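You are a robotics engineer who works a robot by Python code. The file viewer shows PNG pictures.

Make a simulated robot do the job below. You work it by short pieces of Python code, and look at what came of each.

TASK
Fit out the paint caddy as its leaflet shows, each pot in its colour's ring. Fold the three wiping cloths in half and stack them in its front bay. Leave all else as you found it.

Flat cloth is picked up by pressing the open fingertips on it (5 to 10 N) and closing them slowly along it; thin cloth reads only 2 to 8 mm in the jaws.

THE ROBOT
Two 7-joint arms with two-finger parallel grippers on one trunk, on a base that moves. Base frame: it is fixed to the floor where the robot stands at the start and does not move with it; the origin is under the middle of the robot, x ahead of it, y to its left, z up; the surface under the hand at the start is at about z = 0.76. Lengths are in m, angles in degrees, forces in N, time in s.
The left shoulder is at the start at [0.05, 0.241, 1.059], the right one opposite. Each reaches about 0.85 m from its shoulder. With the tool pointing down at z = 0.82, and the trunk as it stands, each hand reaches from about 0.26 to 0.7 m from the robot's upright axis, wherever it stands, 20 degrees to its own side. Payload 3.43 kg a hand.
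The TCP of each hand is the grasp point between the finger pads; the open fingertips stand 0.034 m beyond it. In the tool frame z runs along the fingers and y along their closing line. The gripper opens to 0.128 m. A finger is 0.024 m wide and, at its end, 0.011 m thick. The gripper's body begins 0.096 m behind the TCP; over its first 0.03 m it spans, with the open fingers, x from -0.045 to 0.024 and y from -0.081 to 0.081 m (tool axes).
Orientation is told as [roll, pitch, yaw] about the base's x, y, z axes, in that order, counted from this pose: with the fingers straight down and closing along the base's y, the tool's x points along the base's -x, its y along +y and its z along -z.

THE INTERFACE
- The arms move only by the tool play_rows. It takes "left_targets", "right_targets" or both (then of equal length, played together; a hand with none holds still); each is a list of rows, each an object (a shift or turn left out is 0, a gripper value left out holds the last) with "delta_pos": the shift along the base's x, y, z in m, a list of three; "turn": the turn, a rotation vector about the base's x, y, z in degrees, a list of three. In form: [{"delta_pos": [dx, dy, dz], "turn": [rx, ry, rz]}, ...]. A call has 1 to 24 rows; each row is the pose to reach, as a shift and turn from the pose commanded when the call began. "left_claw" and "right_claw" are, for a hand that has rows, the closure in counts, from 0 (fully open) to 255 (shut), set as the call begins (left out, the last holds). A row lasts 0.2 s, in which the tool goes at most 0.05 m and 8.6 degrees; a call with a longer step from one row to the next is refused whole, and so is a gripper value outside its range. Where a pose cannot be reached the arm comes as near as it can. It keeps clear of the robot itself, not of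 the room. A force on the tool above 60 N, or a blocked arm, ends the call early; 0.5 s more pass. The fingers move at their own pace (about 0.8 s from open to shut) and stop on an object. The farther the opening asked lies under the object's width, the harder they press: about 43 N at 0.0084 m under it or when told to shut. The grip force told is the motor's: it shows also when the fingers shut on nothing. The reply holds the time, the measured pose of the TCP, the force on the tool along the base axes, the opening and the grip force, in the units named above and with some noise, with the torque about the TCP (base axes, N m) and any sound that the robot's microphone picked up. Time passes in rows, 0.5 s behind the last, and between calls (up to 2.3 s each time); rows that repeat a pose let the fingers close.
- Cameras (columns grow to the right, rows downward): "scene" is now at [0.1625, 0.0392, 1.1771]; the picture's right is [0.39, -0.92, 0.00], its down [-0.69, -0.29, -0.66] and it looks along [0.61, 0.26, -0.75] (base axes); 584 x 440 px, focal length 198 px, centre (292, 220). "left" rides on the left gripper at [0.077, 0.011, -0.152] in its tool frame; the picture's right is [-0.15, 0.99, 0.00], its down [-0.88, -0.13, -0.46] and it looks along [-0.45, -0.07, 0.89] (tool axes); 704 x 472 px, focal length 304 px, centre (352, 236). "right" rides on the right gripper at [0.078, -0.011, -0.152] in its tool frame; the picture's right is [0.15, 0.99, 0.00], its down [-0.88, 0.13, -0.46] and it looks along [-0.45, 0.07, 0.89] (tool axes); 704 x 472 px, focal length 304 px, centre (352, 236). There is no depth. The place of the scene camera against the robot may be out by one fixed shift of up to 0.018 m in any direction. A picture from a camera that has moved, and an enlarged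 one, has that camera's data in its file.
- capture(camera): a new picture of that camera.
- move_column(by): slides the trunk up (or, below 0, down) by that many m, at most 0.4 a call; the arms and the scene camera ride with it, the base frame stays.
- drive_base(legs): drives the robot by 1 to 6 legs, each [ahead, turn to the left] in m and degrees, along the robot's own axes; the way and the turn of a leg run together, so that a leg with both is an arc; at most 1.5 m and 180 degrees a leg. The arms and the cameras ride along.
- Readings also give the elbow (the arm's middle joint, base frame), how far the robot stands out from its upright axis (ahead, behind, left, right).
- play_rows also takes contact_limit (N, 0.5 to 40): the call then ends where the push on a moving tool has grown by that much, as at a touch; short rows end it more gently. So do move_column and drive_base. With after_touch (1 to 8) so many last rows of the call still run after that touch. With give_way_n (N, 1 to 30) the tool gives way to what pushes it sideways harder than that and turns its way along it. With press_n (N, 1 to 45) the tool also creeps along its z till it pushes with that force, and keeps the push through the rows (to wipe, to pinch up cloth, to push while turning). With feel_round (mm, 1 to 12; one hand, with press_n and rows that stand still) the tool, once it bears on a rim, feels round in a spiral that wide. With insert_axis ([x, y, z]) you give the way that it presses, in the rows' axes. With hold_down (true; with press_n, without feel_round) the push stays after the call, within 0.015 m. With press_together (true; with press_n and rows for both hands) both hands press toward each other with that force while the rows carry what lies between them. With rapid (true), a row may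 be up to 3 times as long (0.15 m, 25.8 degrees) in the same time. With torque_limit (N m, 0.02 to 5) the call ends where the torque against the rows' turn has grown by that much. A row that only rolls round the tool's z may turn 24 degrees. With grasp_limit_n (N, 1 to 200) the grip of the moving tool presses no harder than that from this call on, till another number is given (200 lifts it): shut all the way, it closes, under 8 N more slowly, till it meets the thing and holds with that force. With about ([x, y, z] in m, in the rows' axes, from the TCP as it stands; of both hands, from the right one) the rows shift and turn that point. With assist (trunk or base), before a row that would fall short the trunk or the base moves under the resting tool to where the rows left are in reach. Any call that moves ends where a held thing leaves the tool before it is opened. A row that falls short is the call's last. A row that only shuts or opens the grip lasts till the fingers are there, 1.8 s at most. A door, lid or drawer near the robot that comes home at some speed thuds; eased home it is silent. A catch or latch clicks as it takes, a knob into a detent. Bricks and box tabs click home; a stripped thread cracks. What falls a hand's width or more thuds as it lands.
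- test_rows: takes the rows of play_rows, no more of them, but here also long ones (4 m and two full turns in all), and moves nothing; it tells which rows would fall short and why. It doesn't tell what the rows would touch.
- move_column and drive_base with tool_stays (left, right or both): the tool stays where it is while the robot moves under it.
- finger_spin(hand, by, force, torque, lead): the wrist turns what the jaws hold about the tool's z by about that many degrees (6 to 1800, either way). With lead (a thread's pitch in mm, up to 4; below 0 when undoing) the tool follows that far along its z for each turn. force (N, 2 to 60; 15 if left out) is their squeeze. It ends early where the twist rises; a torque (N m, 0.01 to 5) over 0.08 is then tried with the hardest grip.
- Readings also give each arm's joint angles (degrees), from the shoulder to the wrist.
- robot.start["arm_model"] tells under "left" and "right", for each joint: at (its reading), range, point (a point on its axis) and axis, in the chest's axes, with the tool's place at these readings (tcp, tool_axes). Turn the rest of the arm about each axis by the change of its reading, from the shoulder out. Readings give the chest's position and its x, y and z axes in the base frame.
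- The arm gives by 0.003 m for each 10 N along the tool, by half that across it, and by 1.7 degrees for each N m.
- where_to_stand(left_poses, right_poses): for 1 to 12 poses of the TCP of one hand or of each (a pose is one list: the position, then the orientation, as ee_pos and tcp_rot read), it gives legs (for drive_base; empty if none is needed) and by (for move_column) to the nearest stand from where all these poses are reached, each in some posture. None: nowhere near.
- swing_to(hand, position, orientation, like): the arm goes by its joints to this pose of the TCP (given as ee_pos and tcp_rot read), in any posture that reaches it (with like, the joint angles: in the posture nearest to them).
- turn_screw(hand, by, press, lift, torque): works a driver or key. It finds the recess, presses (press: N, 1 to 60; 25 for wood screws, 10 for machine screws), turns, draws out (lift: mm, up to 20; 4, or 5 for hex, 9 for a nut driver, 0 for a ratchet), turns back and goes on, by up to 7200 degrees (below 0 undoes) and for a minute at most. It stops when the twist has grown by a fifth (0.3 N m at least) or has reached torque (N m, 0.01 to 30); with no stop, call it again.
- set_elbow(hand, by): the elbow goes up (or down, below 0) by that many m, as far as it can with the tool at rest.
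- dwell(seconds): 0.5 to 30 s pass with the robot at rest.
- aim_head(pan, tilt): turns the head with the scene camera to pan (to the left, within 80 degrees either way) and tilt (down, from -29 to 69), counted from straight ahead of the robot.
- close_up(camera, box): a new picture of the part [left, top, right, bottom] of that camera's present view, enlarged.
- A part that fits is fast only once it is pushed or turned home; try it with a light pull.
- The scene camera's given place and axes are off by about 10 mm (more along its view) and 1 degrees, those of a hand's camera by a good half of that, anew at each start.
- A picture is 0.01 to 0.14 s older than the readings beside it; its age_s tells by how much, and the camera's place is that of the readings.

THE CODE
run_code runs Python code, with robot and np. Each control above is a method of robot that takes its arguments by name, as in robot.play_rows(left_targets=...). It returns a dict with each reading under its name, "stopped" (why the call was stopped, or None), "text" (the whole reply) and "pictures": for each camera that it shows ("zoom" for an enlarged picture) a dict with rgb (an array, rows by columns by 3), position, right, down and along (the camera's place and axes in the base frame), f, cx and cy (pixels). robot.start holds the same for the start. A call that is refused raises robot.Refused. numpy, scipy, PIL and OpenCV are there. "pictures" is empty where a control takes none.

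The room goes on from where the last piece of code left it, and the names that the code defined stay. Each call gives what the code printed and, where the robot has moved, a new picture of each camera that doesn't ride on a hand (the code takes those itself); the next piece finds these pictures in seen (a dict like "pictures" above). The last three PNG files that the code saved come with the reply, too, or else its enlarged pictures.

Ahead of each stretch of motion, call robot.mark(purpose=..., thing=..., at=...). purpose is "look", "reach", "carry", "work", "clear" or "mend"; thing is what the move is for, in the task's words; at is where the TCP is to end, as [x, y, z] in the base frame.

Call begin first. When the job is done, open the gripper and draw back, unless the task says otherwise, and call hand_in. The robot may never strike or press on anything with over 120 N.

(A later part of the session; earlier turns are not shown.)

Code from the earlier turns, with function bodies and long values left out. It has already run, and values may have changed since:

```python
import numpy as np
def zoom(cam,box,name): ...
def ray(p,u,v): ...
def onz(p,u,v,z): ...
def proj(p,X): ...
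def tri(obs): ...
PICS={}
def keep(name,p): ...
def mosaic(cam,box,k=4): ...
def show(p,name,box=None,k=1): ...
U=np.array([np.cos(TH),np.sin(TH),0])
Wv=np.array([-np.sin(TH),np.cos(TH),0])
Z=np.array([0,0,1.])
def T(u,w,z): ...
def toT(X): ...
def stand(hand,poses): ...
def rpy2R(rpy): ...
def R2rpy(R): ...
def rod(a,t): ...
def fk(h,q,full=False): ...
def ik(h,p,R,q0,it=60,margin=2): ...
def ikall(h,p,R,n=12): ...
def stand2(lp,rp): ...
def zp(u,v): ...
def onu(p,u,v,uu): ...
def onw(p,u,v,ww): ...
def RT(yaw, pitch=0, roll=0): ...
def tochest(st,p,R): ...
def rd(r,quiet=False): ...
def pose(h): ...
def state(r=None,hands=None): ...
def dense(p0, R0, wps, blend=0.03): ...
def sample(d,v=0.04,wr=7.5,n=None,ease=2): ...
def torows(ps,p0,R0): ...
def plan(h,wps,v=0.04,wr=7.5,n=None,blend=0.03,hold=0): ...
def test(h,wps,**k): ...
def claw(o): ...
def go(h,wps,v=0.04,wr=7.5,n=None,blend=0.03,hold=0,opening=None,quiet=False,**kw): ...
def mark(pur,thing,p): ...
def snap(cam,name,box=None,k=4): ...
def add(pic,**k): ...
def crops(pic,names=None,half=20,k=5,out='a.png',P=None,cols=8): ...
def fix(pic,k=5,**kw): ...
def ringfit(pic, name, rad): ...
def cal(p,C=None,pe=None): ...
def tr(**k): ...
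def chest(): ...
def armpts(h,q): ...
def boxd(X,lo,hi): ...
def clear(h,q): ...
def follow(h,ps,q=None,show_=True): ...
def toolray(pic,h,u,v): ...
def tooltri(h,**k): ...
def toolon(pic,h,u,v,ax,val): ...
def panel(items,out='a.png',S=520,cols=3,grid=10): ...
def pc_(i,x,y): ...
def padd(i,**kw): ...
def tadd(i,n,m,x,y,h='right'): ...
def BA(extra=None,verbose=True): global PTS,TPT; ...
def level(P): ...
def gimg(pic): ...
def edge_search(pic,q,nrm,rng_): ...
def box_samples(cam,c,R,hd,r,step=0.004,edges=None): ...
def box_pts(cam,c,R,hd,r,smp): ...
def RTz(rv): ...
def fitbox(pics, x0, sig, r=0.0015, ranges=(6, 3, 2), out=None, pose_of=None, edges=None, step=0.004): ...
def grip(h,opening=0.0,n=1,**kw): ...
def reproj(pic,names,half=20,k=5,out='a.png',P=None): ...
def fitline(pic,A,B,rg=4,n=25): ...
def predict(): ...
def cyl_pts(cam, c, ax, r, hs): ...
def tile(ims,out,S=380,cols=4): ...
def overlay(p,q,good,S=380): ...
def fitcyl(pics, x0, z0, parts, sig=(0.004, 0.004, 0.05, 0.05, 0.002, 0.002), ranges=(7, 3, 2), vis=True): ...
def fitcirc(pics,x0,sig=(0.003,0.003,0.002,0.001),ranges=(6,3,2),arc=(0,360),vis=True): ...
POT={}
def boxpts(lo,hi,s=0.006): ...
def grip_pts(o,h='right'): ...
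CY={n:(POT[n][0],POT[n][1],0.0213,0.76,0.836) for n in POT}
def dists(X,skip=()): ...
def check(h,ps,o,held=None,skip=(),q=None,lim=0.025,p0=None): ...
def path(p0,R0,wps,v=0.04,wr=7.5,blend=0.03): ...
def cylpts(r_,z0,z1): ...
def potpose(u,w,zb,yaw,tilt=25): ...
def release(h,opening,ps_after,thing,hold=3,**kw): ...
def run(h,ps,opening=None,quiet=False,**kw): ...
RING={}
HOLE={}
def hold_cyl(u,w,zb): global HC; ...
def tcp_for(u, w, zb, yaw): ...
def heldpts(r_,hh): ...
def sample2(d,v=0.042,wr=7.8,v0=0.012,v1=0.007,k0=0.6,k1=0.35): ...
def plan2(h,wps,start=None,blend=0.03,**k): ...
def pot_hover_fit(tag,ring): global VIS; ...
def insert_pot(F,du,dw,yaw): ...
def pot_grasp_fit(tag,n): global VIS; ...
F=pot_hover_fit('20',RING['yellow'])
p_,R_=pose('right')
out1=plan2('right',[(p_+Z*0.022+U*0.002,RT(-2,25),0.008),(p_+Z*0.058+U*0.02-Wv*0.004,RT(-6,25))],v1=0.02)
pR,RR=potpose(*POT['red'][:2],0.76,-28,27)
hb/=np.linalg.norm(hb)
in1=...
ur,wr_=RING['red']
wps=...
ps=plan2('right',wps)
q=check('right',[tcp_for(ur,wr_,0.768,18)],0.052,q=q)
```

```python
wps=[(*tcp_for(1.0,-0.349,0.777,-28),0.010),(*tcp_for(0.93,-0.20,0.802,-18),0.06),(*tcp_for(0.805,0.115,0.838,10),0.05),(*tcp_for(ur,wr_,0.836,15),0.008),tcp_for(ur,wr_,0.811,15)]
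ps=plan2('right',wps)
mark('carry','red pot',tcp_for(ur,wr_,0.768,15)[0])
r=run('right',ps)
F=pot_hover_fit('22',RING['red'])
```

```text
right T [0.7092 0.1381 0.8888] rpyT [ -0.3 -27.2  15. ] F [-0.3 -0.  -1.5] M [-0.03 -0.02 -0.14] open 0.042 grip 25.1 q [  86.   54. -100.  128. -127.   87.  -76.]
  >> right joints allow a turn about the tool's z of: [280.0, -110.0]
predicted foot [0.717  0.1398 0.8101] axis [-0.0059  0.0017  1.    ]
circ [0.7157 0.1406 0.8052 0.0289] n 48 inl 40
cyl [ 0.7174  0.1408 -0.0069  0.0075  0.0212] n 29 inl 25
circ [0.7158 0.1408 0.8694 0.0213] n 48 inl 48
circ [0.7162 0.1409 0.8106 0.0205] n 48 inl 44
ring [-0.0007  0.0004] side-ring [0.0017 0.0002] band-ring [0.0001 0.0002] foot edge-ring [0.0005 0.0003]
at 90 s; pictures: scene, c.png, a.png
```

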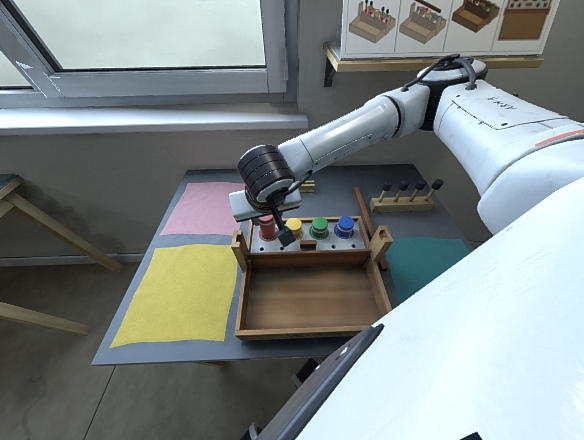

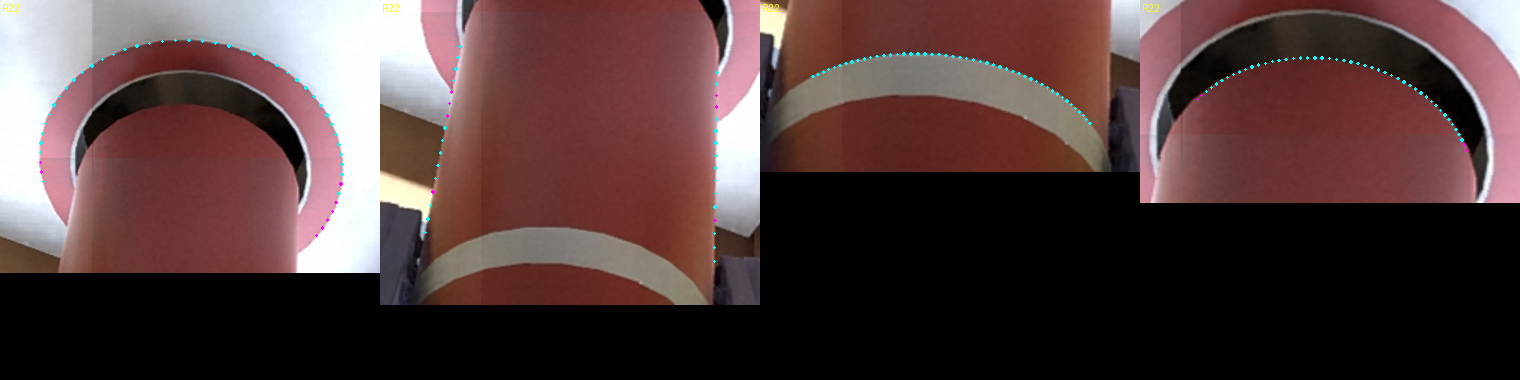

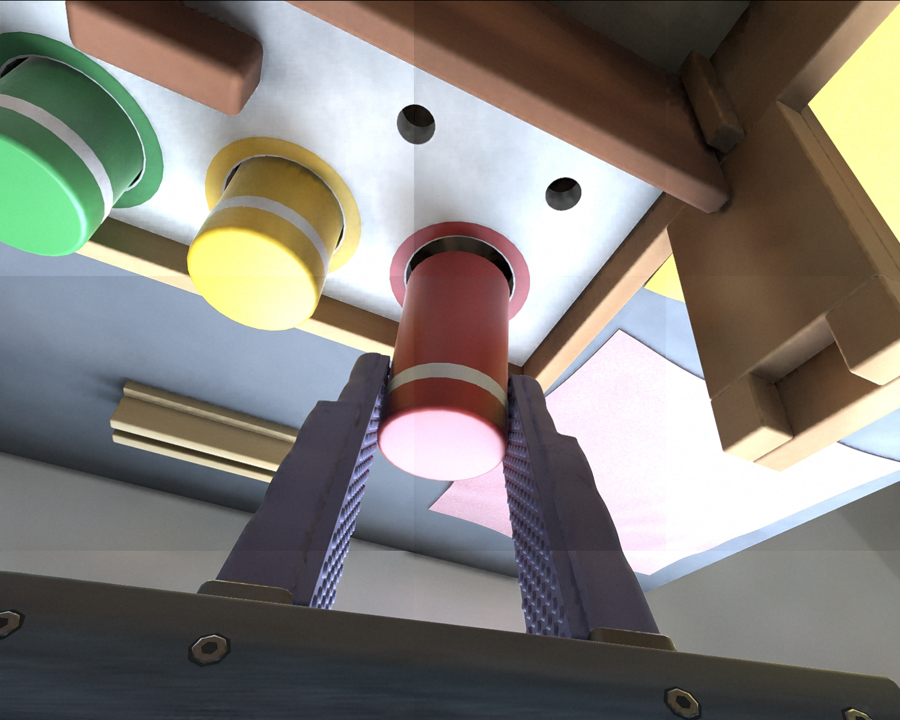

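```python
c=insert_pot(F,-0.0005,-0.0002,15)
CY['red']=(*RING['red'],0.0213,0.768,0.844)
VIS=[];DAB={}
cam=cal(PICS['m21'])
for i,(uv,pics) in enumerate([((767,297),['m21','m3','R3','R17']),((843,294),['m21','m3','R17','R19']),((916,291),['m21','m3','R17','R19']),((990,289),['m21','m3','R19'])],1):
    h=toT(onz(cam,uv[0]/0.8,uv[1]/0.8,0.794))
    xh=fitcirc(['m21'],[h[0],h[1],0.7942,0.0065],sig=(0.002,0.002,1e-5,0.0005),arc=(90,300),ranges=(4,2),vis=False)
    DAB[i]=fitcyl(pics,[xh[0],xh[1],0,0,0.005,0.0115],0.794,[(0.006,0.045),(0.058,0.072)],sig=(0.001,0.001,0.04,0.04,0.001,0.001),ranges=(14,7,3,2))
tile(VIS,'a.png')
print(tr(m4=(1010,229),m3=(1054,164),R17=(362/0.6,360/0.6)),tr(m4=(1112,226),m3=(1133,162),R19=(642/0.6,272/0.6)))
```

```text
STOPPED: stopped in row 8 (right hand): the force on the tool changed by as much as was asked; the commanded pose now lies on the row's line, as far along as the tool got
right T [0.71   0.1382 0.8478] rpyT [ -0.1 -26.8  14.9] F [0.8 0.7 1.3] M [-0.08  0.23  0.02] open 0.042 grip 25.3 q [  82.   52. -104.  125. -133.   82.  -74.]
  >> right joints allow a turn about the tool's z of: [290.0, -120.0] | stopped in row 8 (right hand): the force on the tool changed by as much as was asked; the commanded pose now lies on the row's line, as far along as the tool got
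foot [0.7172 0.14   0.7691]
circ [ 0.8378 -0.2261  0.7942  0.0068] n 41 inl 39
cyl [ 0.8389 -0.2263 -0.0279  0.0132  0.0057  0.0122] n 137 inl 100
circ [ 0.837  -0.2782  0.7942  0.0066] n 36 inl 36
cyl [ 0.836  -0.2767 -0.0033 -0.001   0.0055  0.0119] n 145 inl 108
circ [ 0.8366 -0.3303  0.7942  0.0066] n 36 inl 36
cyl [ 0.8356 -0.3287 -0.0049  0.0017  0.0055  0.0119] n 138 inl 74
circ [ 0.8361 -0.3824  0.7942  0.0063] n 35 inl 31
cyl [ 0.8363 -0.3825 -0.0089  0.0121  0.0056  0.0121] n 116 inl 109
(array([ 0.8319, -0.2226,  0.8783]), [[1.8, 0.1], [-2.4, 2.0], [-6.5, 13.5]]) (array([ 0.8342, -0.2763,  0.8764]), [[2.2, -0.4], [-0.8, 1.8], [5.1, 11.5]])
at 92 s; pictures: scene, a.png
```

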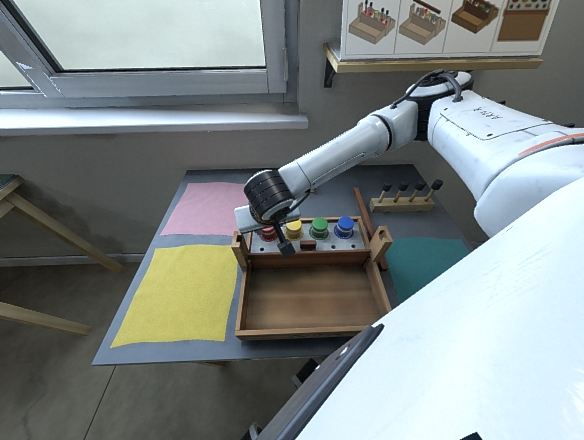

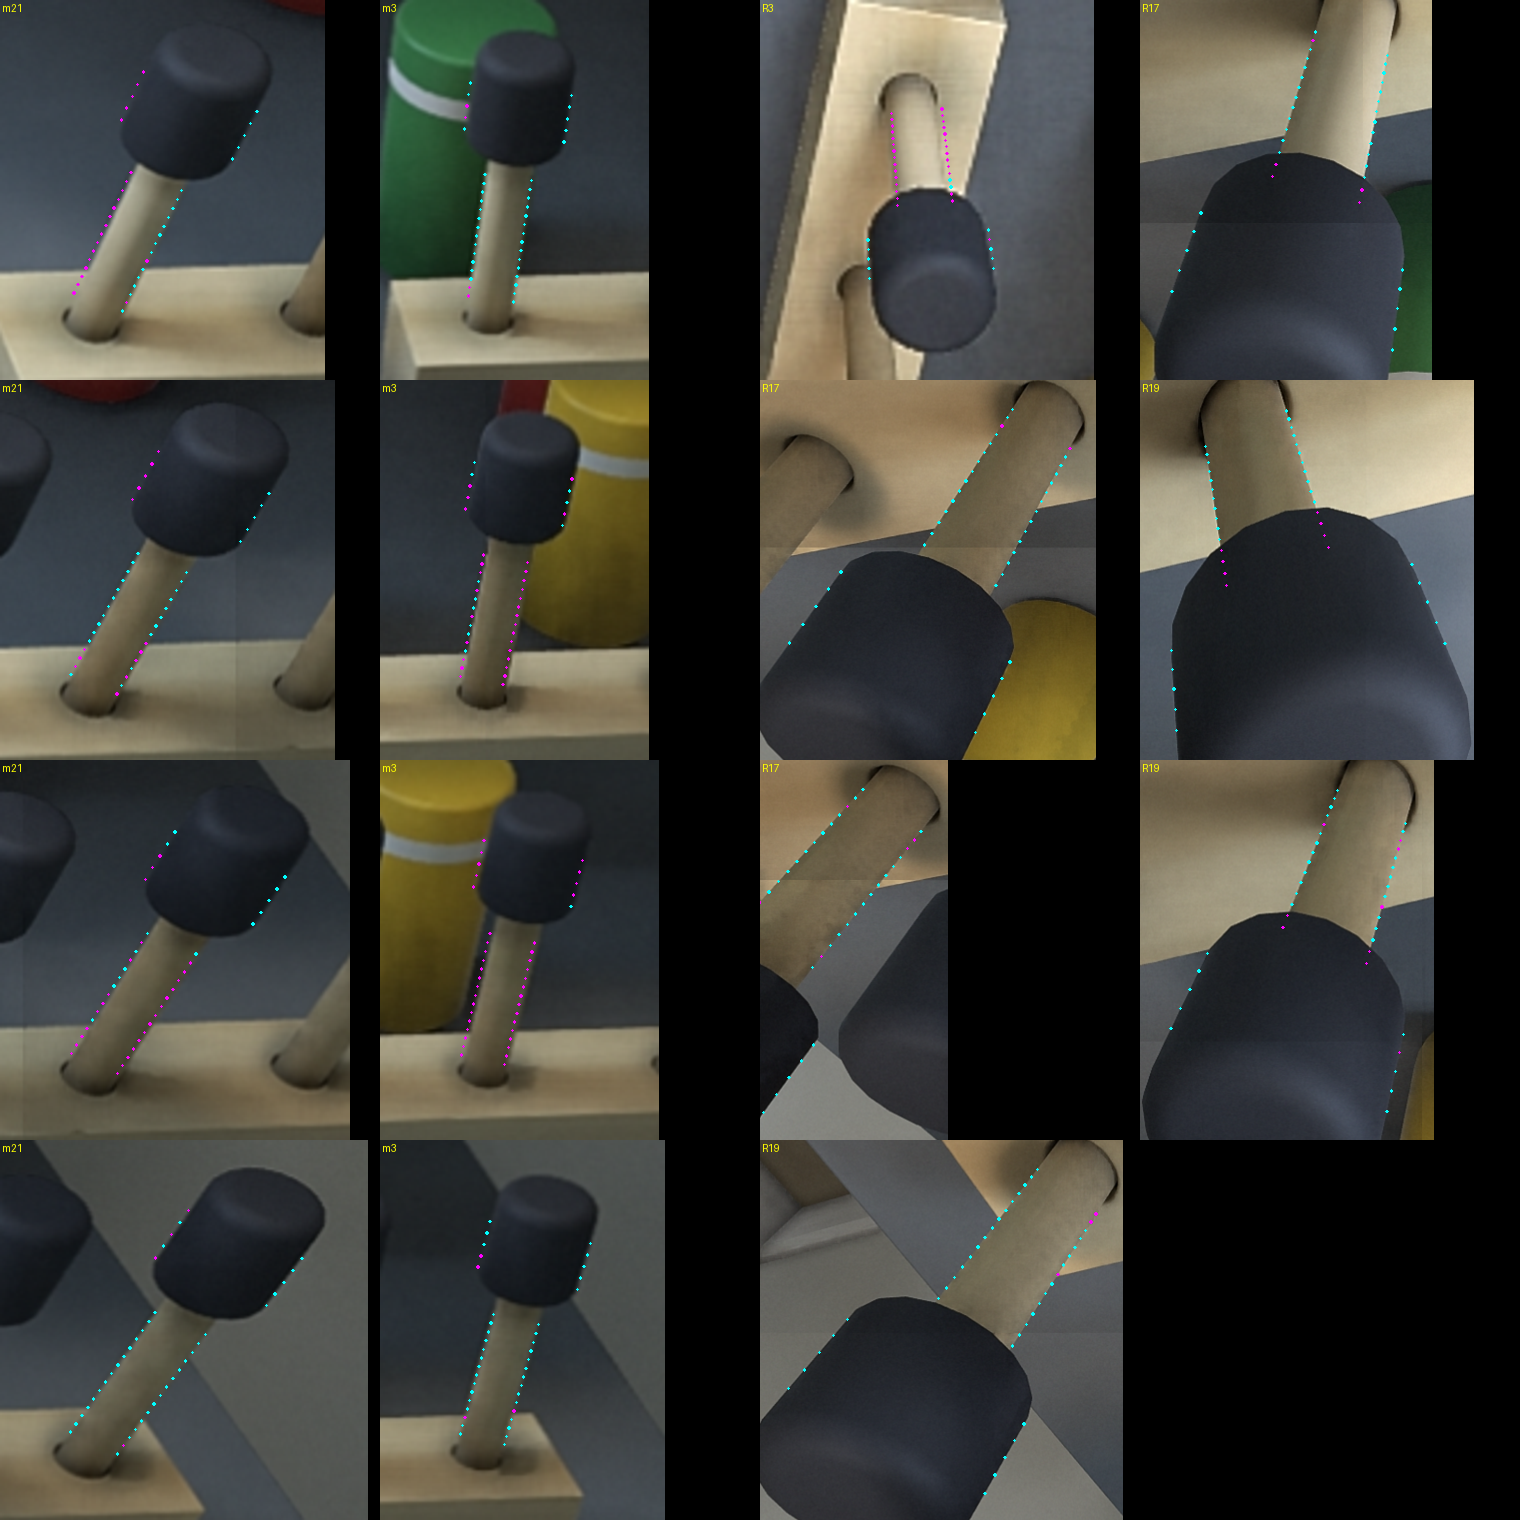

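```python
DPOS={1:(0.8372,-0.2254),2:(0.8365,-0.2773),3:(0.836,-0.3293),4:(0.8358,-0.3816)}
for i in DPOS: CY['d%d'%i]=(*DPOS[i],0.012,0.76,0.876)
TILT=15
def dabpose(u,w,yaw):
    R=RT(yaw,TILT);return T(u,w,0.863)-0.019*R[:,2],R
p_,R_=pose('right')
out1=plan2('right',[(p_+Z*0.022+U*0.002,RT(13,25),0.008),(p_+Z*0.062+U*0.02-Wv*0.008,RT(6,23))],v1=0.02)
q=check('right',out1,0.052)
pD,RD=dabpose(*DPOS[1],-25)
in1=plan2('right',[(T(0.78,-0.10,0.93),RT(-20,17),0.05),(pD+Z*0.045-U*0.008+Wv*0.004,RD,0.025),(pD,RD)],start=out1[-1],v0=0.02)
q=check('right',in1,0.042,q=q)
def dabheld():
    a=HC[1];e1=np.cross(a,[0,1,0]);e1/=np.linalg.norm(e1);e2=np.cross(a,e1)
    return HC[0]+np.r_[cylpts(0.0055,0,0.088),cylpts(0.012,0.088,0.115)]@np.stack([e1,e2,a])
HC=(RD.T@(T(*DPOS[1],0.76)-pD),RD.T@Z)
def dab_carry(i,hole,yaw0,yaw1):
    u0,w0=DPOS[i];u1,w1=HOLE[hole]
    wps=[(*tcp_for(u0,w0,0.812,yaw0),0.012),(*tcp_for(0.785,min(w0+0.06,-0.17),0.845,yaw0+0.2*(yaw1-yaw0)),0.04)]
    if hole<4: wps.append((*tcp_for(0.73,-0.10,0.862,yaw0+0.5*(yaw1-yaw0)),0.04))
    else: wps.append((*tcp_for(0.715,-0.10,0.862,yaw0+0.75*(yaw1-yaw0)),0.03))
    wps+=[(*tcp_for(u1,w1,0.862,yaw1),0.02),tcp_for(u1,w1,0.809,yaw1)]
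    return wps
ps=plan2('right',dab_carry(1,1,-25,-45),start=(pD,RD))
q=check('right',ps,0.024,held=dabheld(),skip=('d1',),q=q)
q=check('right',[tcp_for(*HOLE[1],0.764,-45)],0.036,q=q)
```

```text
3 rows; end q [  89.   55.  -98.  123. -118.   89.  -76.] j7 -76.0 -75.0 near: {'finger-lpost': (0.021, 0), 'finger-rear': (0.018, 0), 'finger-lwall': (0.016, 0), 'finger-plate': (0.022, 0), 'finger-yellow': (0.012, 0), 'finger-red': (0.004, 0)}
13 rows; end q [  90.  107. -101.  110. -108.   74. -108.] j7 -109.0 -76.0 near: {'finger-d1': (0.009, 10), 'finger-d2': (0.004, 12)}
17 rows; end q [ 90.  38. -92. 112. -96. 102. -22.] j7 -111.0 -22.0 near: {'finger-d2': (0.013, 0), 'held-stand': (0.0, 0), 'held-blue': (0.018, 6), 'held-green': (0.018, 8), 'held-yellow': (0.019, 10), 'held-div': (0.024, 14), 'finger-lpost': (0.017, 16), 'held-lpost': (0.021, 15), 'held-plate': (0.003, 16)}
1 rows; end q [  85.   38.  -95.  111. -102.   98.  -22.] j7 -22.0 -22.0 near: {'finger-lpost': (0.005, 0), 'finger-div': (0.01, 0), 'finger-red': (0.017, 0)}
at 92 s; pictures: none, as the robot has not moved
```

```python
G=grip_pts(0.034);GX=np.concatenate(list(G.values()))
for hole in (1,2,3,4):
    row=[]
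    for yaw in range(-120,31,15):
        p,R=tcp_for(*HOLE[hole],0.764,yaw);D=dists(p+GX@R.T)
        if hole>1:
            X=toT(p+GX@R.T);D['prev']=np.hypot(np.maximum(np.hypot(*(X[:,:2]-HOLE[hole-1]).T)-0.012,0),np.maximum(X[:,2]-0.88,0)).min()
        k_=min(D,key=D.get);wr0=toT(p-0.236*R[:,2]+Z*0.098);dd=np.linalg.norm(wr0-[0.408,-0.108,1.169])
        row.append(f'{yaw}:{D[k_]*1e3:.0f}{k_}/{dd:.2f}')
    print(hole,' '.join(row))
G=grip_pts(0.038);GX=np.concatenate(list(G.values()))
for yaw in range(-90,1,10):
    p,R=dabpose(*DPOS[1],yaw);D=dists(p+GX@R.T,skip=('d1',));print(yaw,round(D['d2'],4),end='; ')
```

```text
1 -120:0lpost/0.44 -105:0lpost/0.43 -90:6lpost/0.42 -75:9div/0.41 -60:9div/0.39 -45:5lpost/0.38 -30:1lpost/0.36 -15:0lpost/0.34 0:0lpost/0.33 15:0lpost/0.32 30:0lpost/0.31
2 -120:12div/0.40 -105:10div/0.39 -90:9div/0.38 -75:9div/0.37 -60:9div/0.35 -45:10div/0.33 -30:11prev/0.32 -15:13prev/0.30 0:15prev/0.29 15:13prev/0.28 30:11prev/0.27
3 -120:12div/0.32 -105:10div/0.31 -90:9div/0.29 -75:9div/0.28 -60:9div/0.26 -45:10div/0.24 -30:12div/0.23 -15:16div/0.21 0:20green/0.21 15:16div/0.20 30:12div/0.21
4 -120:11div/0.30 -105:9blue/0.29 -90:7blue/0.27 -75:8blue/0.25 -60:3rpost/0.24 -45:2rpost/0.22 -30:0rpost/0.21 -15:0rpost/0.20 0:0rpost/0.19 15:0rpost/0.20 30:1rpost/0.20
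-90 0.0288; -80 0.0247; -70 0.0211; -60 0.0171; -50 0.0122; -40 0.0081; -30 0.0062; -20 0.0071; -10 0.0092; 0 0.0099;
at 92 s; pictures: none, as the robot has not moved
```

```python
pD,RD=dabpose(*DPOS[1],-50)
in1=plan2('right',[(T(0.77,-0.10,0.93),RT(-38,17),0.05),(pD+Z*0.042-U*0.008+Wv*0.008,RD,0.025),(pD,RD)],start=out1[-1],v0=0.02)
q=check('right',in1,0.04,lim=0.03)
r=release('right',0.052,out1,'red pot')
mark('reach','dabber',pD)
r=run('right',in1,opening=0.04)
def dab_grasp_fit(tag,i):
    global VIS
    Rn=snap('right','R'+tag,[100,0,600,400],3);mn=snap('scene','m'+tag,[220,150,460,290],6);VIS=[]
    x=fitcyl(['R'+tag,'m'+tag],[*DPOS[i],0,0,0.0055,0.012],0.794,[(0.006,0.045),(0.058,0.072)],sig=(0.001,0.001,0.02,0.02,0.0002,0.0002),ranges=(8,4,2))
    print('head at',(x[:2]+0.069*x[2:4]).round(4),'prior',DPOS[i]);tile(VIS,'c.png');show(Rn,'a.png',k=0.6);show(mn,'b.png',k=0.8)
    return x
xd=dab_grasp_fit('23',1)
```

```text
13 rows; end q [  89.  101. -100.  107. -108.   81.  -82.] j7 -82.0 -67.0 near: {'finger-d1': (0.008, 10), 'finger-d2': (0.012, 12)}
right T [ 0.8349 -0.2219  0.8805] rpyT [ -0.1 -15.  -49.7] F [-2.4 -0.4  1.1] M [-0.07 -0.56  0.34] open 0.0401 grip 0.2 q [  87.  101.  -98.  107. -108.   80.  -82.]
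  >> right joints allow a turn about the tool's z of: [250.0, -90.0]
cyl [ 0.8387 -0.2267 -0.0029 -0.0008  0.0056  0.0122] n 68 inl 67
head at [ 0.8385 -0.2267] prior (0.8372, -0.2254)
at 97 s; pictures: scene, c.png, a.png, b.png
```

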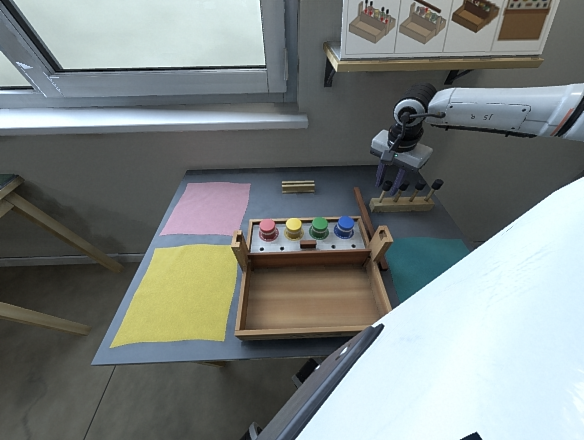

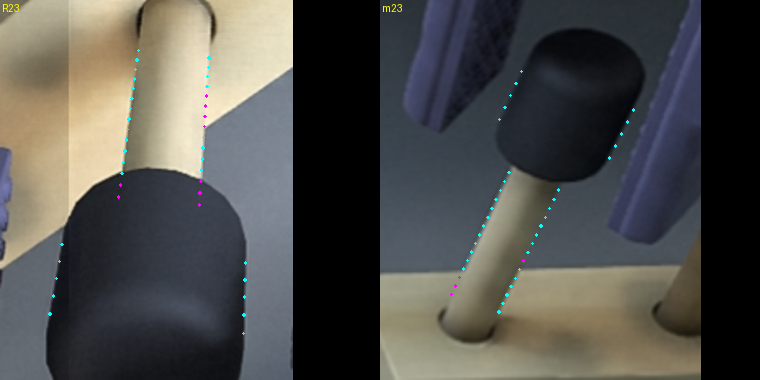

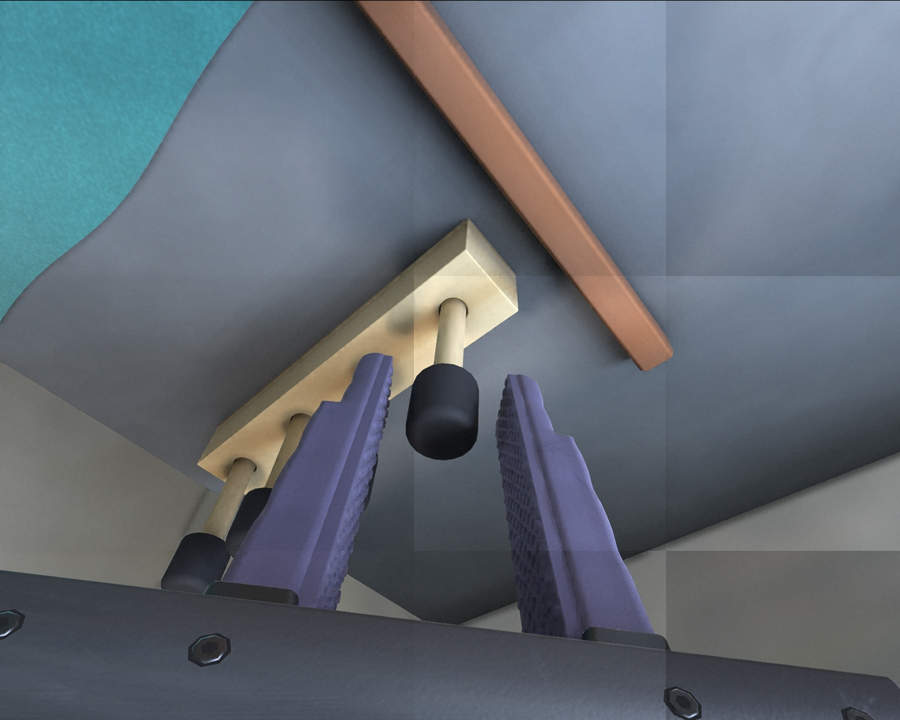

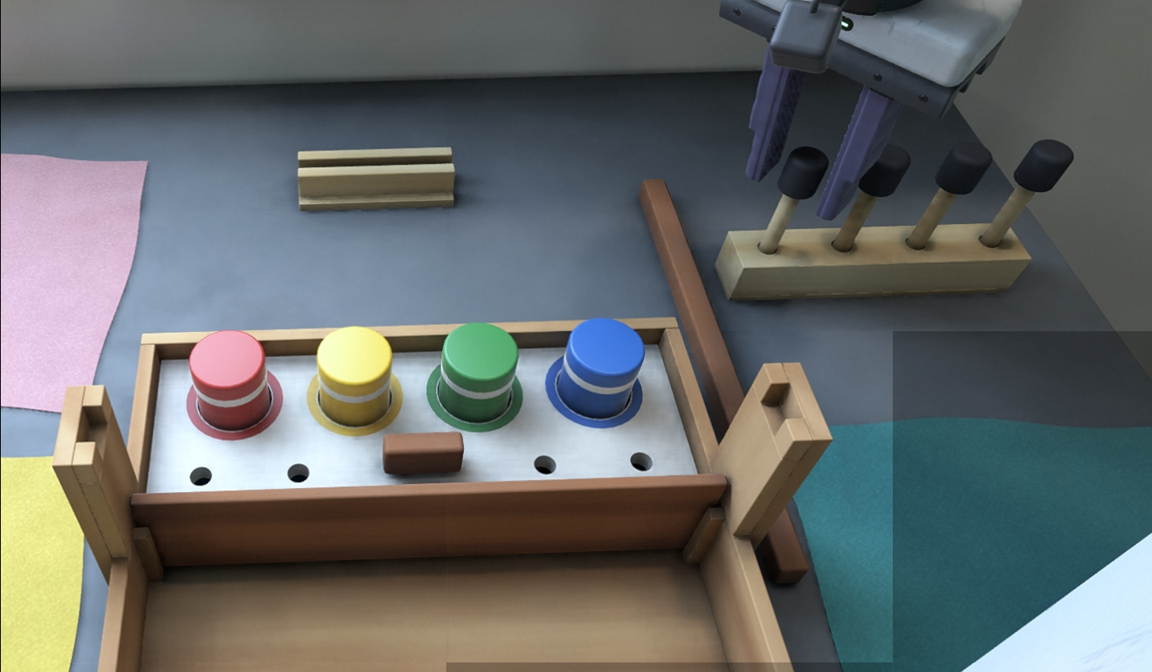

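```python
def remeasure_holes(pic,which=(1,2,3,4)):
    for i in which: HOLE[i]=fitcirc([pic],[*HOLE[i],0.8052,0.006],sig=(0.002,0.002,1e-5,0.0003),ranges=(3,2),vis=False)[:2]
remeasure_holes('m23')
r=grip('right',0.0,grasp_limit_n=20)
DPOS[1]=(0.8384,-0.2265);hold_cyl(*DPOS[1],0.76);del CY['d1']
p_,R_=pose('right');DPOS[1]=tuple(toT(p_+R_@HC[0])[:2])
def dab_carry(i,hole,yaw0,yaw1):
    u0,w0=DPOS[i];u1,w1=HOLE[hole]
    wps=[(*tcp_for(u0,w0,0.814,yaw0),0.012),(*tcp_for(0.785,min(w0+0.06,-0.17),0.848,yaw0+0.2*(yaw1-yaw0)),0.04)]
    if hole<4: wps.append((*tcp_for(0.725,-0.10,0.862,yaw0+0.5*(yaw1-yaw0)),0.04))
    else: wps.append((*tcp_for(0.715,-0.105,0.862,yaw0+0.75*(yaw1-yaw0)),0.03))
    wps+=[(*tcp_for(u1,w1,0.862,yaw1),0.02),tcp_for(u1,w1,0.808,yaw1)]
    return wps
ps=plan2('right',dab_carry(1,1,-49.7,-75),v0=0.008,k0=0.3)
q=check('right',ps,0.024,held=dabheld())
```

```text
circ [0.6643 0.1576 0.8052 0.006 ] n 48 inl 48
circ [0.6639 0.1025 0.8052 0.006 ] n 48 inl 48
circ [ 0.6629 -0.0379  0.8052  0.006 ] n 48 inl 48
circ [ 0.6625 -0.093   0.8052  0.006 ] n 48 inl 48
right T [ 0.8343 -0.2216  0.8815] rpyT [ -0.1 -15.  -49.7] F [-2.2  0.   0.4] M [-0.04 -0.52  0.29] open 0.0226 grip 17.4 q [  87.  101.  -98.  107. -108.   81.  -82.]
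  >> right joints allow a turn about the tool's z of: [250.0, -90.0]
19 rows; end q [ 88.  36. -90. 104. -91. 104.   3.] j7 -84.0 3.0 near: {'finger-d2': (0.014, 1), 'held-stand': (0.0, 0), 'held-blue': (0.018, 8), 'held-green': (0.018, 10), 'held-yellow': (0.019, 12), 'held-div': (0.024, 18), 'held-lpost': (0.021, 18), 'held-plate': (0.002, 18), 'finger-lpost': (0.021, 18)}
at 99 s; pictures: scene
```

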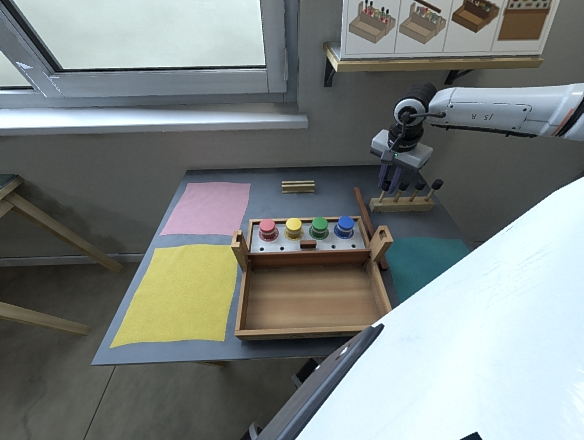

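```python
def dab_carry(i,hole,yaw0,yaw1):
    u0,w0=DPOS[i];u1,w1=HOLE[hole]
    wps=[(*tcp_for(u0,w0,0.822,yaw0),0.014),(*tcp_for(0.785,min(w0+0.06,-0.17),0.850,yaw0+0.2*(yaw1-yaw0)),0.04)]
    if hole<4: wps.append((*tcp_for(0.725,-0.10,0.862,yaw0+0.5*(yaw1-yaw0)),0.04))
    else: wps.append((*tcp_for(0.715,-0.105,0.862,yaw0+0.75*(yaw1-yaw0)),0.03))
    wps+=[(*tcp_for(u1,w1,0.862,yaw1),0.02),tcp_for(u1,w1,0.809,yaw1)]
    return wps
ps=plan2('right',dab_carry(1,1,-49.7,-75),v0=0.008,k0=0.3)
q=check('right',ps,0.024,held=dabheld(),lim=0.03)
mark('carry','dabber',tcp_for(*HOLE[1],0.764,-75)[0])
r=run('right',ps)
def dab_hover_fit(tag,hole,z0=0.008):
    global VIS
    Rn=snap('right','R'+tag,[220,60,480,300],5);mn=snap('scene','m'+tag,[230,190,400,275],6);VIS=[]
    p_,R_=pose('right');c=toT(p_+R_@HC[0]);a=toT(R_@HC[1]);print('predicted foot',c,'axis',a)
    x=fitcyl(['R'+tag,'m'+tag],[c[0],c[1],a[0],a[1],0.0056,0.0122],c[2],[(z0+0.002,0.075),(0.092,0.106)],sig=(0.001,0.001,0.01,0.01,0.0002,0.0002),ranges=(8,4,2))
    hs=[fitcirc([p],[*HOLE[hole],0.8052,0.006],sig=(0.001,0.001,1e-5,0.0001),ranges=(6,3,2)) for p in('R'+tag,'m'+tag)]
    print('foot-hole',(x[:2]-HOLE[hole]).round(4),'hole seen',[(h[:2]-HOLE[hole]).round(4) for h in hs])
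    tile(VIS,'c.png');show(Rn,'a.png',k=0.7);show(mn,'b.png')
    return x,c
F=dab_hover_fit('24',1)
```

```text
19 rows; end q [ 88.  36. -90. 104. -91. 104.   3.] j7 -84.0 3.0 near: {'finger-d2': (0.014, 1), 'held-stand': (0.0, 0), 'held-d2': (0.027, 1), 'body-shelf': (0.022, 3), 'held-blue': (0.018, 8), 'held-green': (0.018, 10), 'held-yellow': (0.019, 12), 'held-red': (0.028, 15), 'held-lpost': (0.021, 18), 'held-div': (0.024, 18), 'finger-lpost': (0.021, 18), 'held-lwall': (0.026, 17), 'held-plate': (0.003, 18)}
right T [0.6631 0.1643 0.93  ] rpyT [ -0.1 -15.  -75.3] F [-2.8  0.  -0.9] M [-0.13 -0.69  0.43] open 0.0226 grip 16.9 q [  98.   36. -102.  104.  -85.   96.    2.]
  >> right joints allow a turn about the tool's z of: [170.0, -170.0]
predicted foot [0.6645 0.158  0.8085] axis [-0.  0.  1.]
cyl [0.6632 0.1605 0.0109 0.002  0.0055 0.0117] n 79 inl 74
circ [0.6655 0.1573 0.8052 0.006 ] n 8 inl 5
circ [0.6642 0.1576 0.8052 0.006 ] n 37 inl 37
foot-hole [-0.0011  0.0029] hole seen [array([ 0.0012, -0.0003]), array([-0.0001,  0.    ])]
at 103 s; pictures: scene, c.png, a.png, b.png
```

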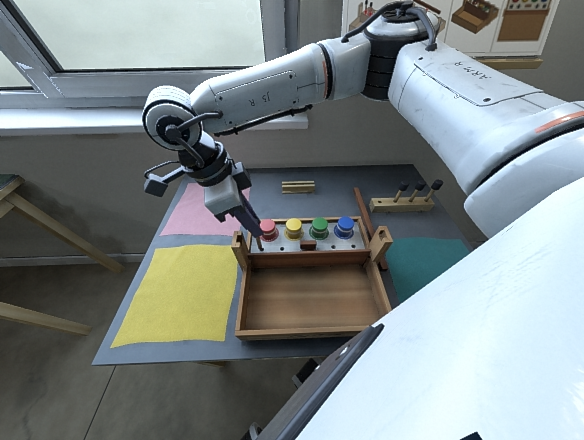

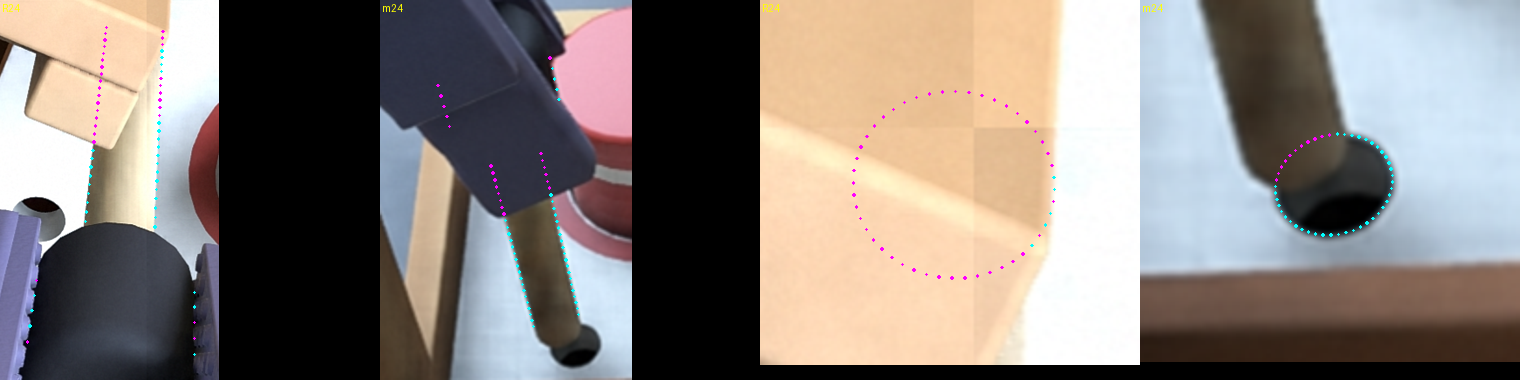

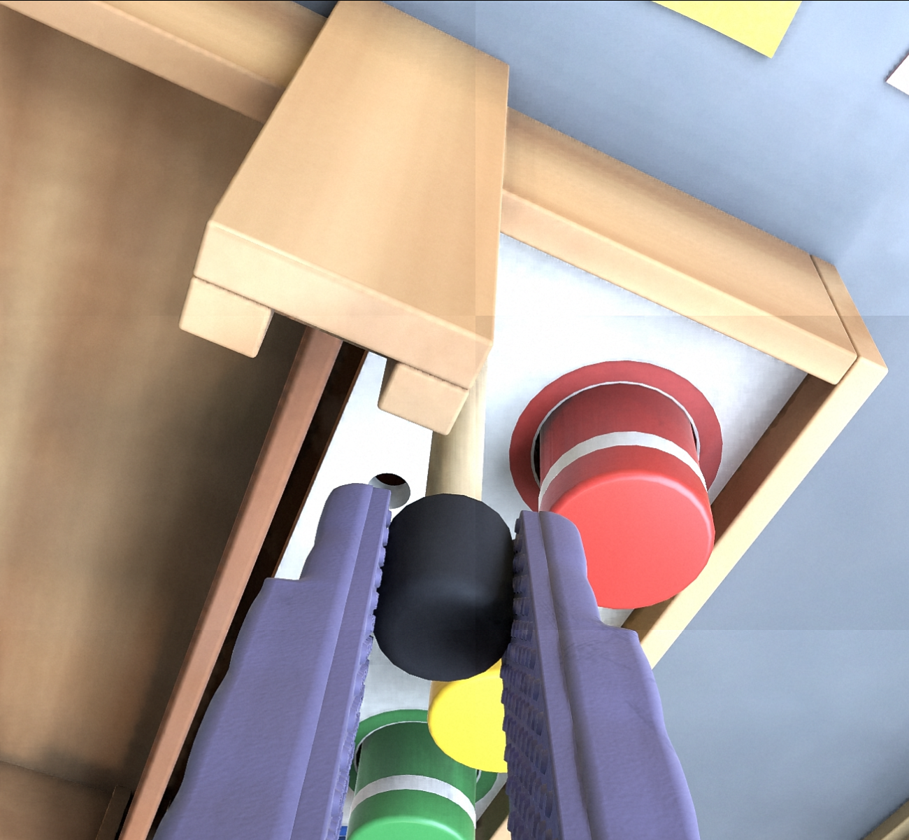

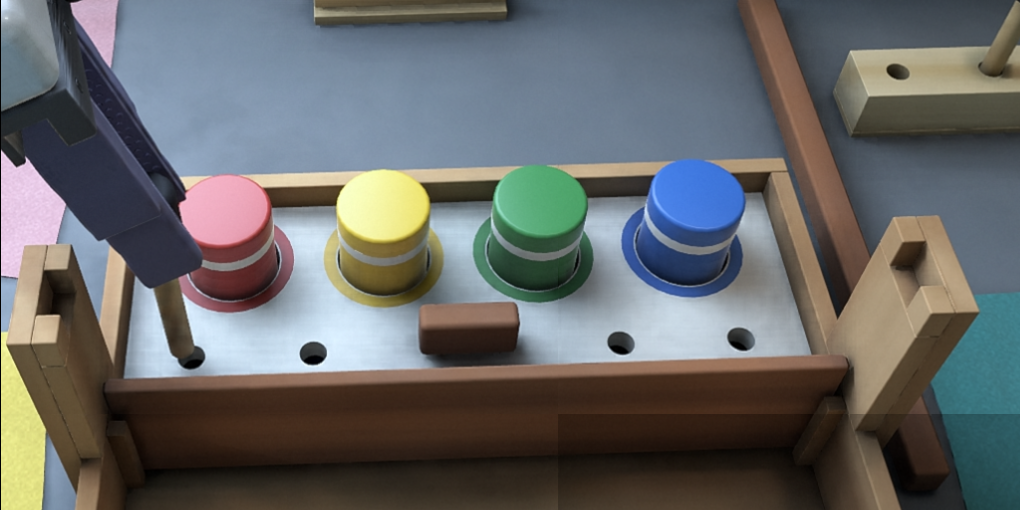

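```python
VIS=[]
xr=fitcirc(['R24'],[*RING['red'],0.8052,0.0289],sig=(0.002,0.002,1e-5,1e-5),arc=(0,230),ranges=(8,4,2));print(xr[:2]-RING['red'])
xr=fitcirc(['m24'],[*RING['red'],0.8052,0.0289],sig=(0.002,0.002,1e-5,1e-5),arc=(130,300),ranges=(4,2));print(xr[:2]-RING['red'])
c=F[1]
for sg in (0.003,):
    x=fitcyl(['R24','m24'],[0.6635,0.160,0.005,0.002,0.0055,0.0118],c[2],[(0.010,0.075),(0.092,0.106)],sig=(sg,sg,0.02,0.02,0.0002,0.0002),ranges=(4,2))
for zf in (0.812,0.814,0.816):
    print(zf,fitcirc(['m24'],[x[0],x[1],zf,0.0048],sig=(0.002,0.002,1e-5,1e-5),arc=(130,250),ranges=(4,2)))
tile(VIS,'c.png')
```

```text
circ [0.7166 0.1394 0.8052 0.0289] n 47 inl 42
[ 0.0002 -0.0008]
circ [0.7163 0.1401 0.8052 0.0289] n 48 inl 48
[-0.0001 -0.0001]
cyl [0.6633 0.1605 0.0089 0.0022 0.0055 0.0118] n 76 inl 72
circ [0.6621 0.1592 0.812  0.0048] n 36 inl 23
0.812 [0.6621 0.1592 0.812  0.0048]
circ [0.6632 0.1605 0.814  0.0048] n 44 inl 44
0.814 [0.6632 0.1605 0.814  0.0048]
circ [0.662  0.1602 0.816  0.0048] n 45 inl 45
0.816 [0.662  0.1602 0.816  0.0048]
at 103 s; pictures: c.png
```

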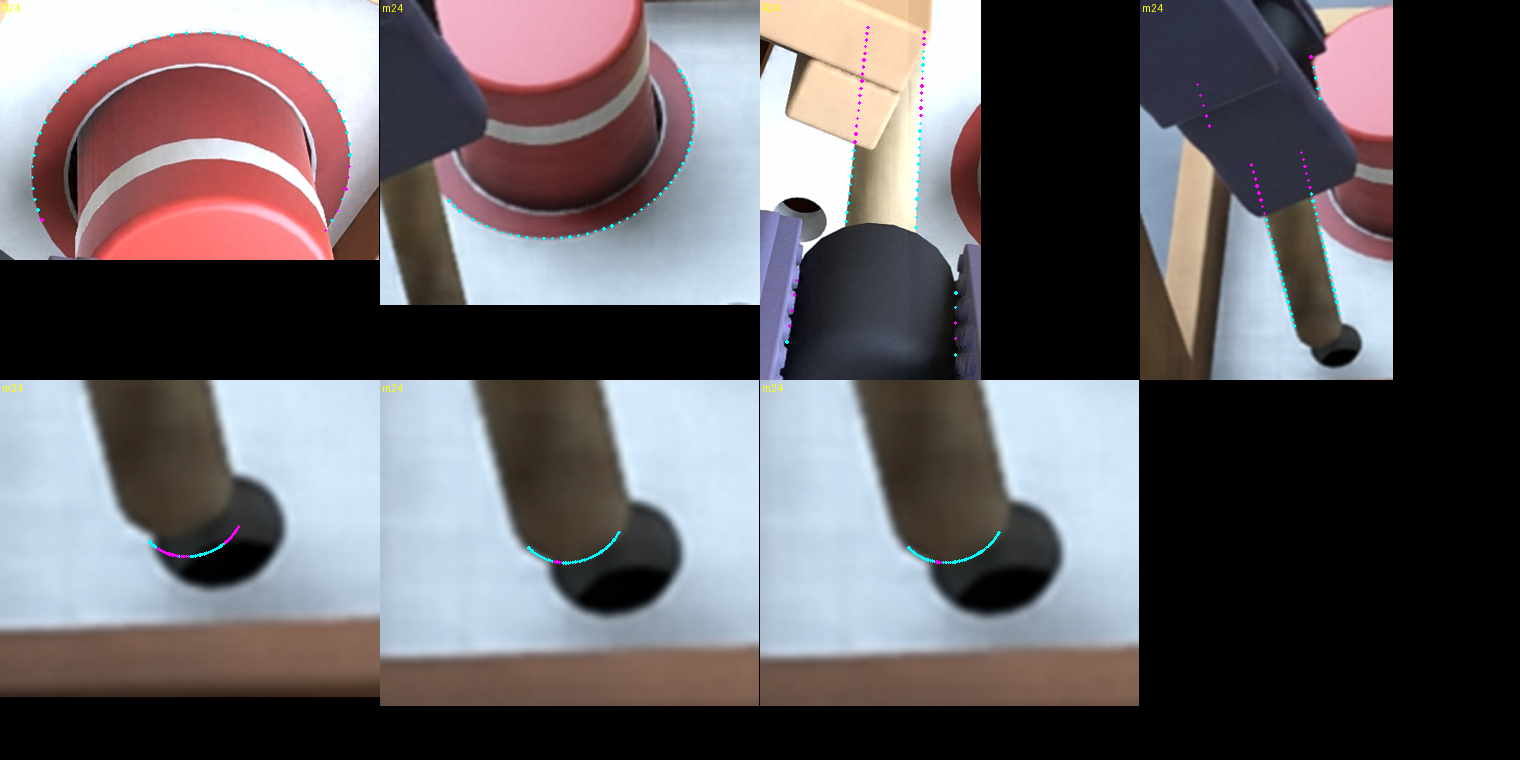

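```python
def insert_dab(x,hole):
    p_,R_=pose('right');c=toT(p_+R_@HC[0]);d=HOLE[hole]-x[:2]
    p1=p_+T(d[0],d[1],-0.002);p2=p_+T(d[0]-x[2]*0.03,d[1]-x[3]*0.03,0.7585-c[2])
    ps=[(p1,R_)]+plan2('right',[(p2,R_)],start=(p1,R_),v=0.0065,v0=0.002,v1=0.004)
    r=run('right',ps,contact_limit=6)
    p_,R_=pose('right');c=toT(p_+R_@HC[0]);print('model foot',c);return c
c=insert_dab(x,1)
mn=snap('scene','m25',[230,190,400,275],6);show(mn,'b.png')
```

```text
STOPPED: stopped in row 10 (right hand): the force on the tool changed by as much as was asked; the commanded pose now lies on the row's line, as far along as the tool got
right T [0.6638 0.1612 0.8855] rpyT [ -0.1 -14.9 -75.3] F [-0.3 -0.7  0.6] M [0.15 0.06 0.05] open 0.0226 grip 16.6 q [  93.   36. -104.  103.  -90.   92.    3.]
  >> right joints allow a turn about the tool's z of: [170.0, -170.0] | stopped in row 10 (right hand): the force on the tool changed by as much as was asked; the commanded pose now lies on the row's line, as far along as the tool got
model foot [0.6652 0.1551 0.764 ]
at 106 s; pictures: scene, b.png
```

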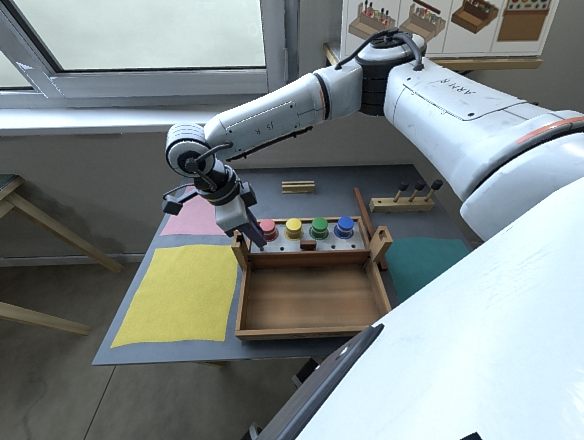

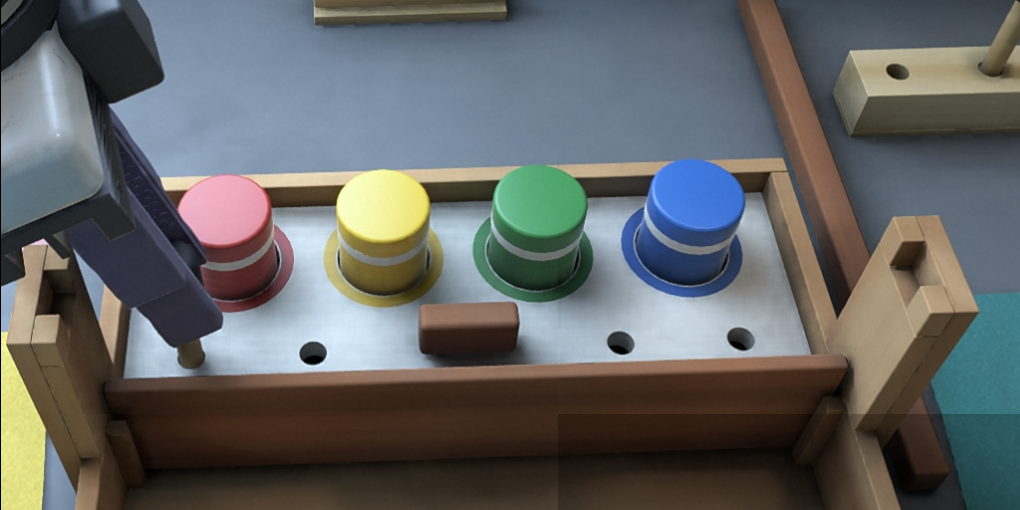

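```python
CY['p1']=(*HOLE[1],0.012,0.768,0.881)
DPOS.update({2:(0.8362,-0.2767),3:(0.8357,-0.3288),4:(0.8353,-0.3810)})
def next_dab(i,yawp,yaw=-50):
    p_,R_=pose('right')
    out1=plan2('right',[(p_+Z*0.052+U*0.002,R_)],v1=0.02,v0=0.015)
    pD,RD=dabpose(*DPOS[i],yaw)
    in1=plan2('right',[(T(0.76,(toT(p_)[1]+DPOS[i][1])/2-0.04,0.94),RT((yaw+yawp)/2,15),0.06),(pD+Z*0.042-U*0.008+Wv*0.008,RD,0.025),(pD,RD)],start=out1[-1],v0=0.02)
    q=check('right',out1,0.034);q=check('right',in1,0.04,q=q)
    return out1,in1,pD
out1,in1,pD=next_dab(2,-75)
```

```text
3 rows; end q [  98.   36. -101.  104.  -85.   97.    2.] j7 2.0 2.0 near: {'finger-lpost': (0.016, 0), 'finger-div': (0.024, 0), 'finger-red': (0.025, 0), 'finger-p1': (0.004, 0)}
15 rows; end q [ 103.  109. -110.  104. -111.   83.  -91.] j7 -92.0 -1.0 near: {'finger-d2': (0.008, 12), 'finger-d3': (0.013, 14)}
at 106 s; pictures: none, as the robot has not moved
```

```python
r=release('right',0.034,out1,'dabber')
mark('reach','dabber',pD)
r=run('right',in1,opening=0.04)
xd=dab_grasp_fit('26',2)
```

```text
right T [ 0.8329 -0.2727  0.8802] rpyT [ -0.1 -14.9 -49.8] F [-0.3 -0.2  0.5] M [0.01 0.2  0.04] open 0.0397 grip 0.1 q [ 102.  108. -110.  104. -111.   82.  -92.]
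  >> right joints allow a turn about the tool's z of: [270.0, -80.0]
cyl [ 0.8388 -0.2793  0.0024 -0.0036  0.0056  0.0122] n 70 inl 63
head at [ 0.839  -0.2795] prior (0.8362, -0.2767)
at 111 s; pictures: scene, c.png, a.png, b.png
```

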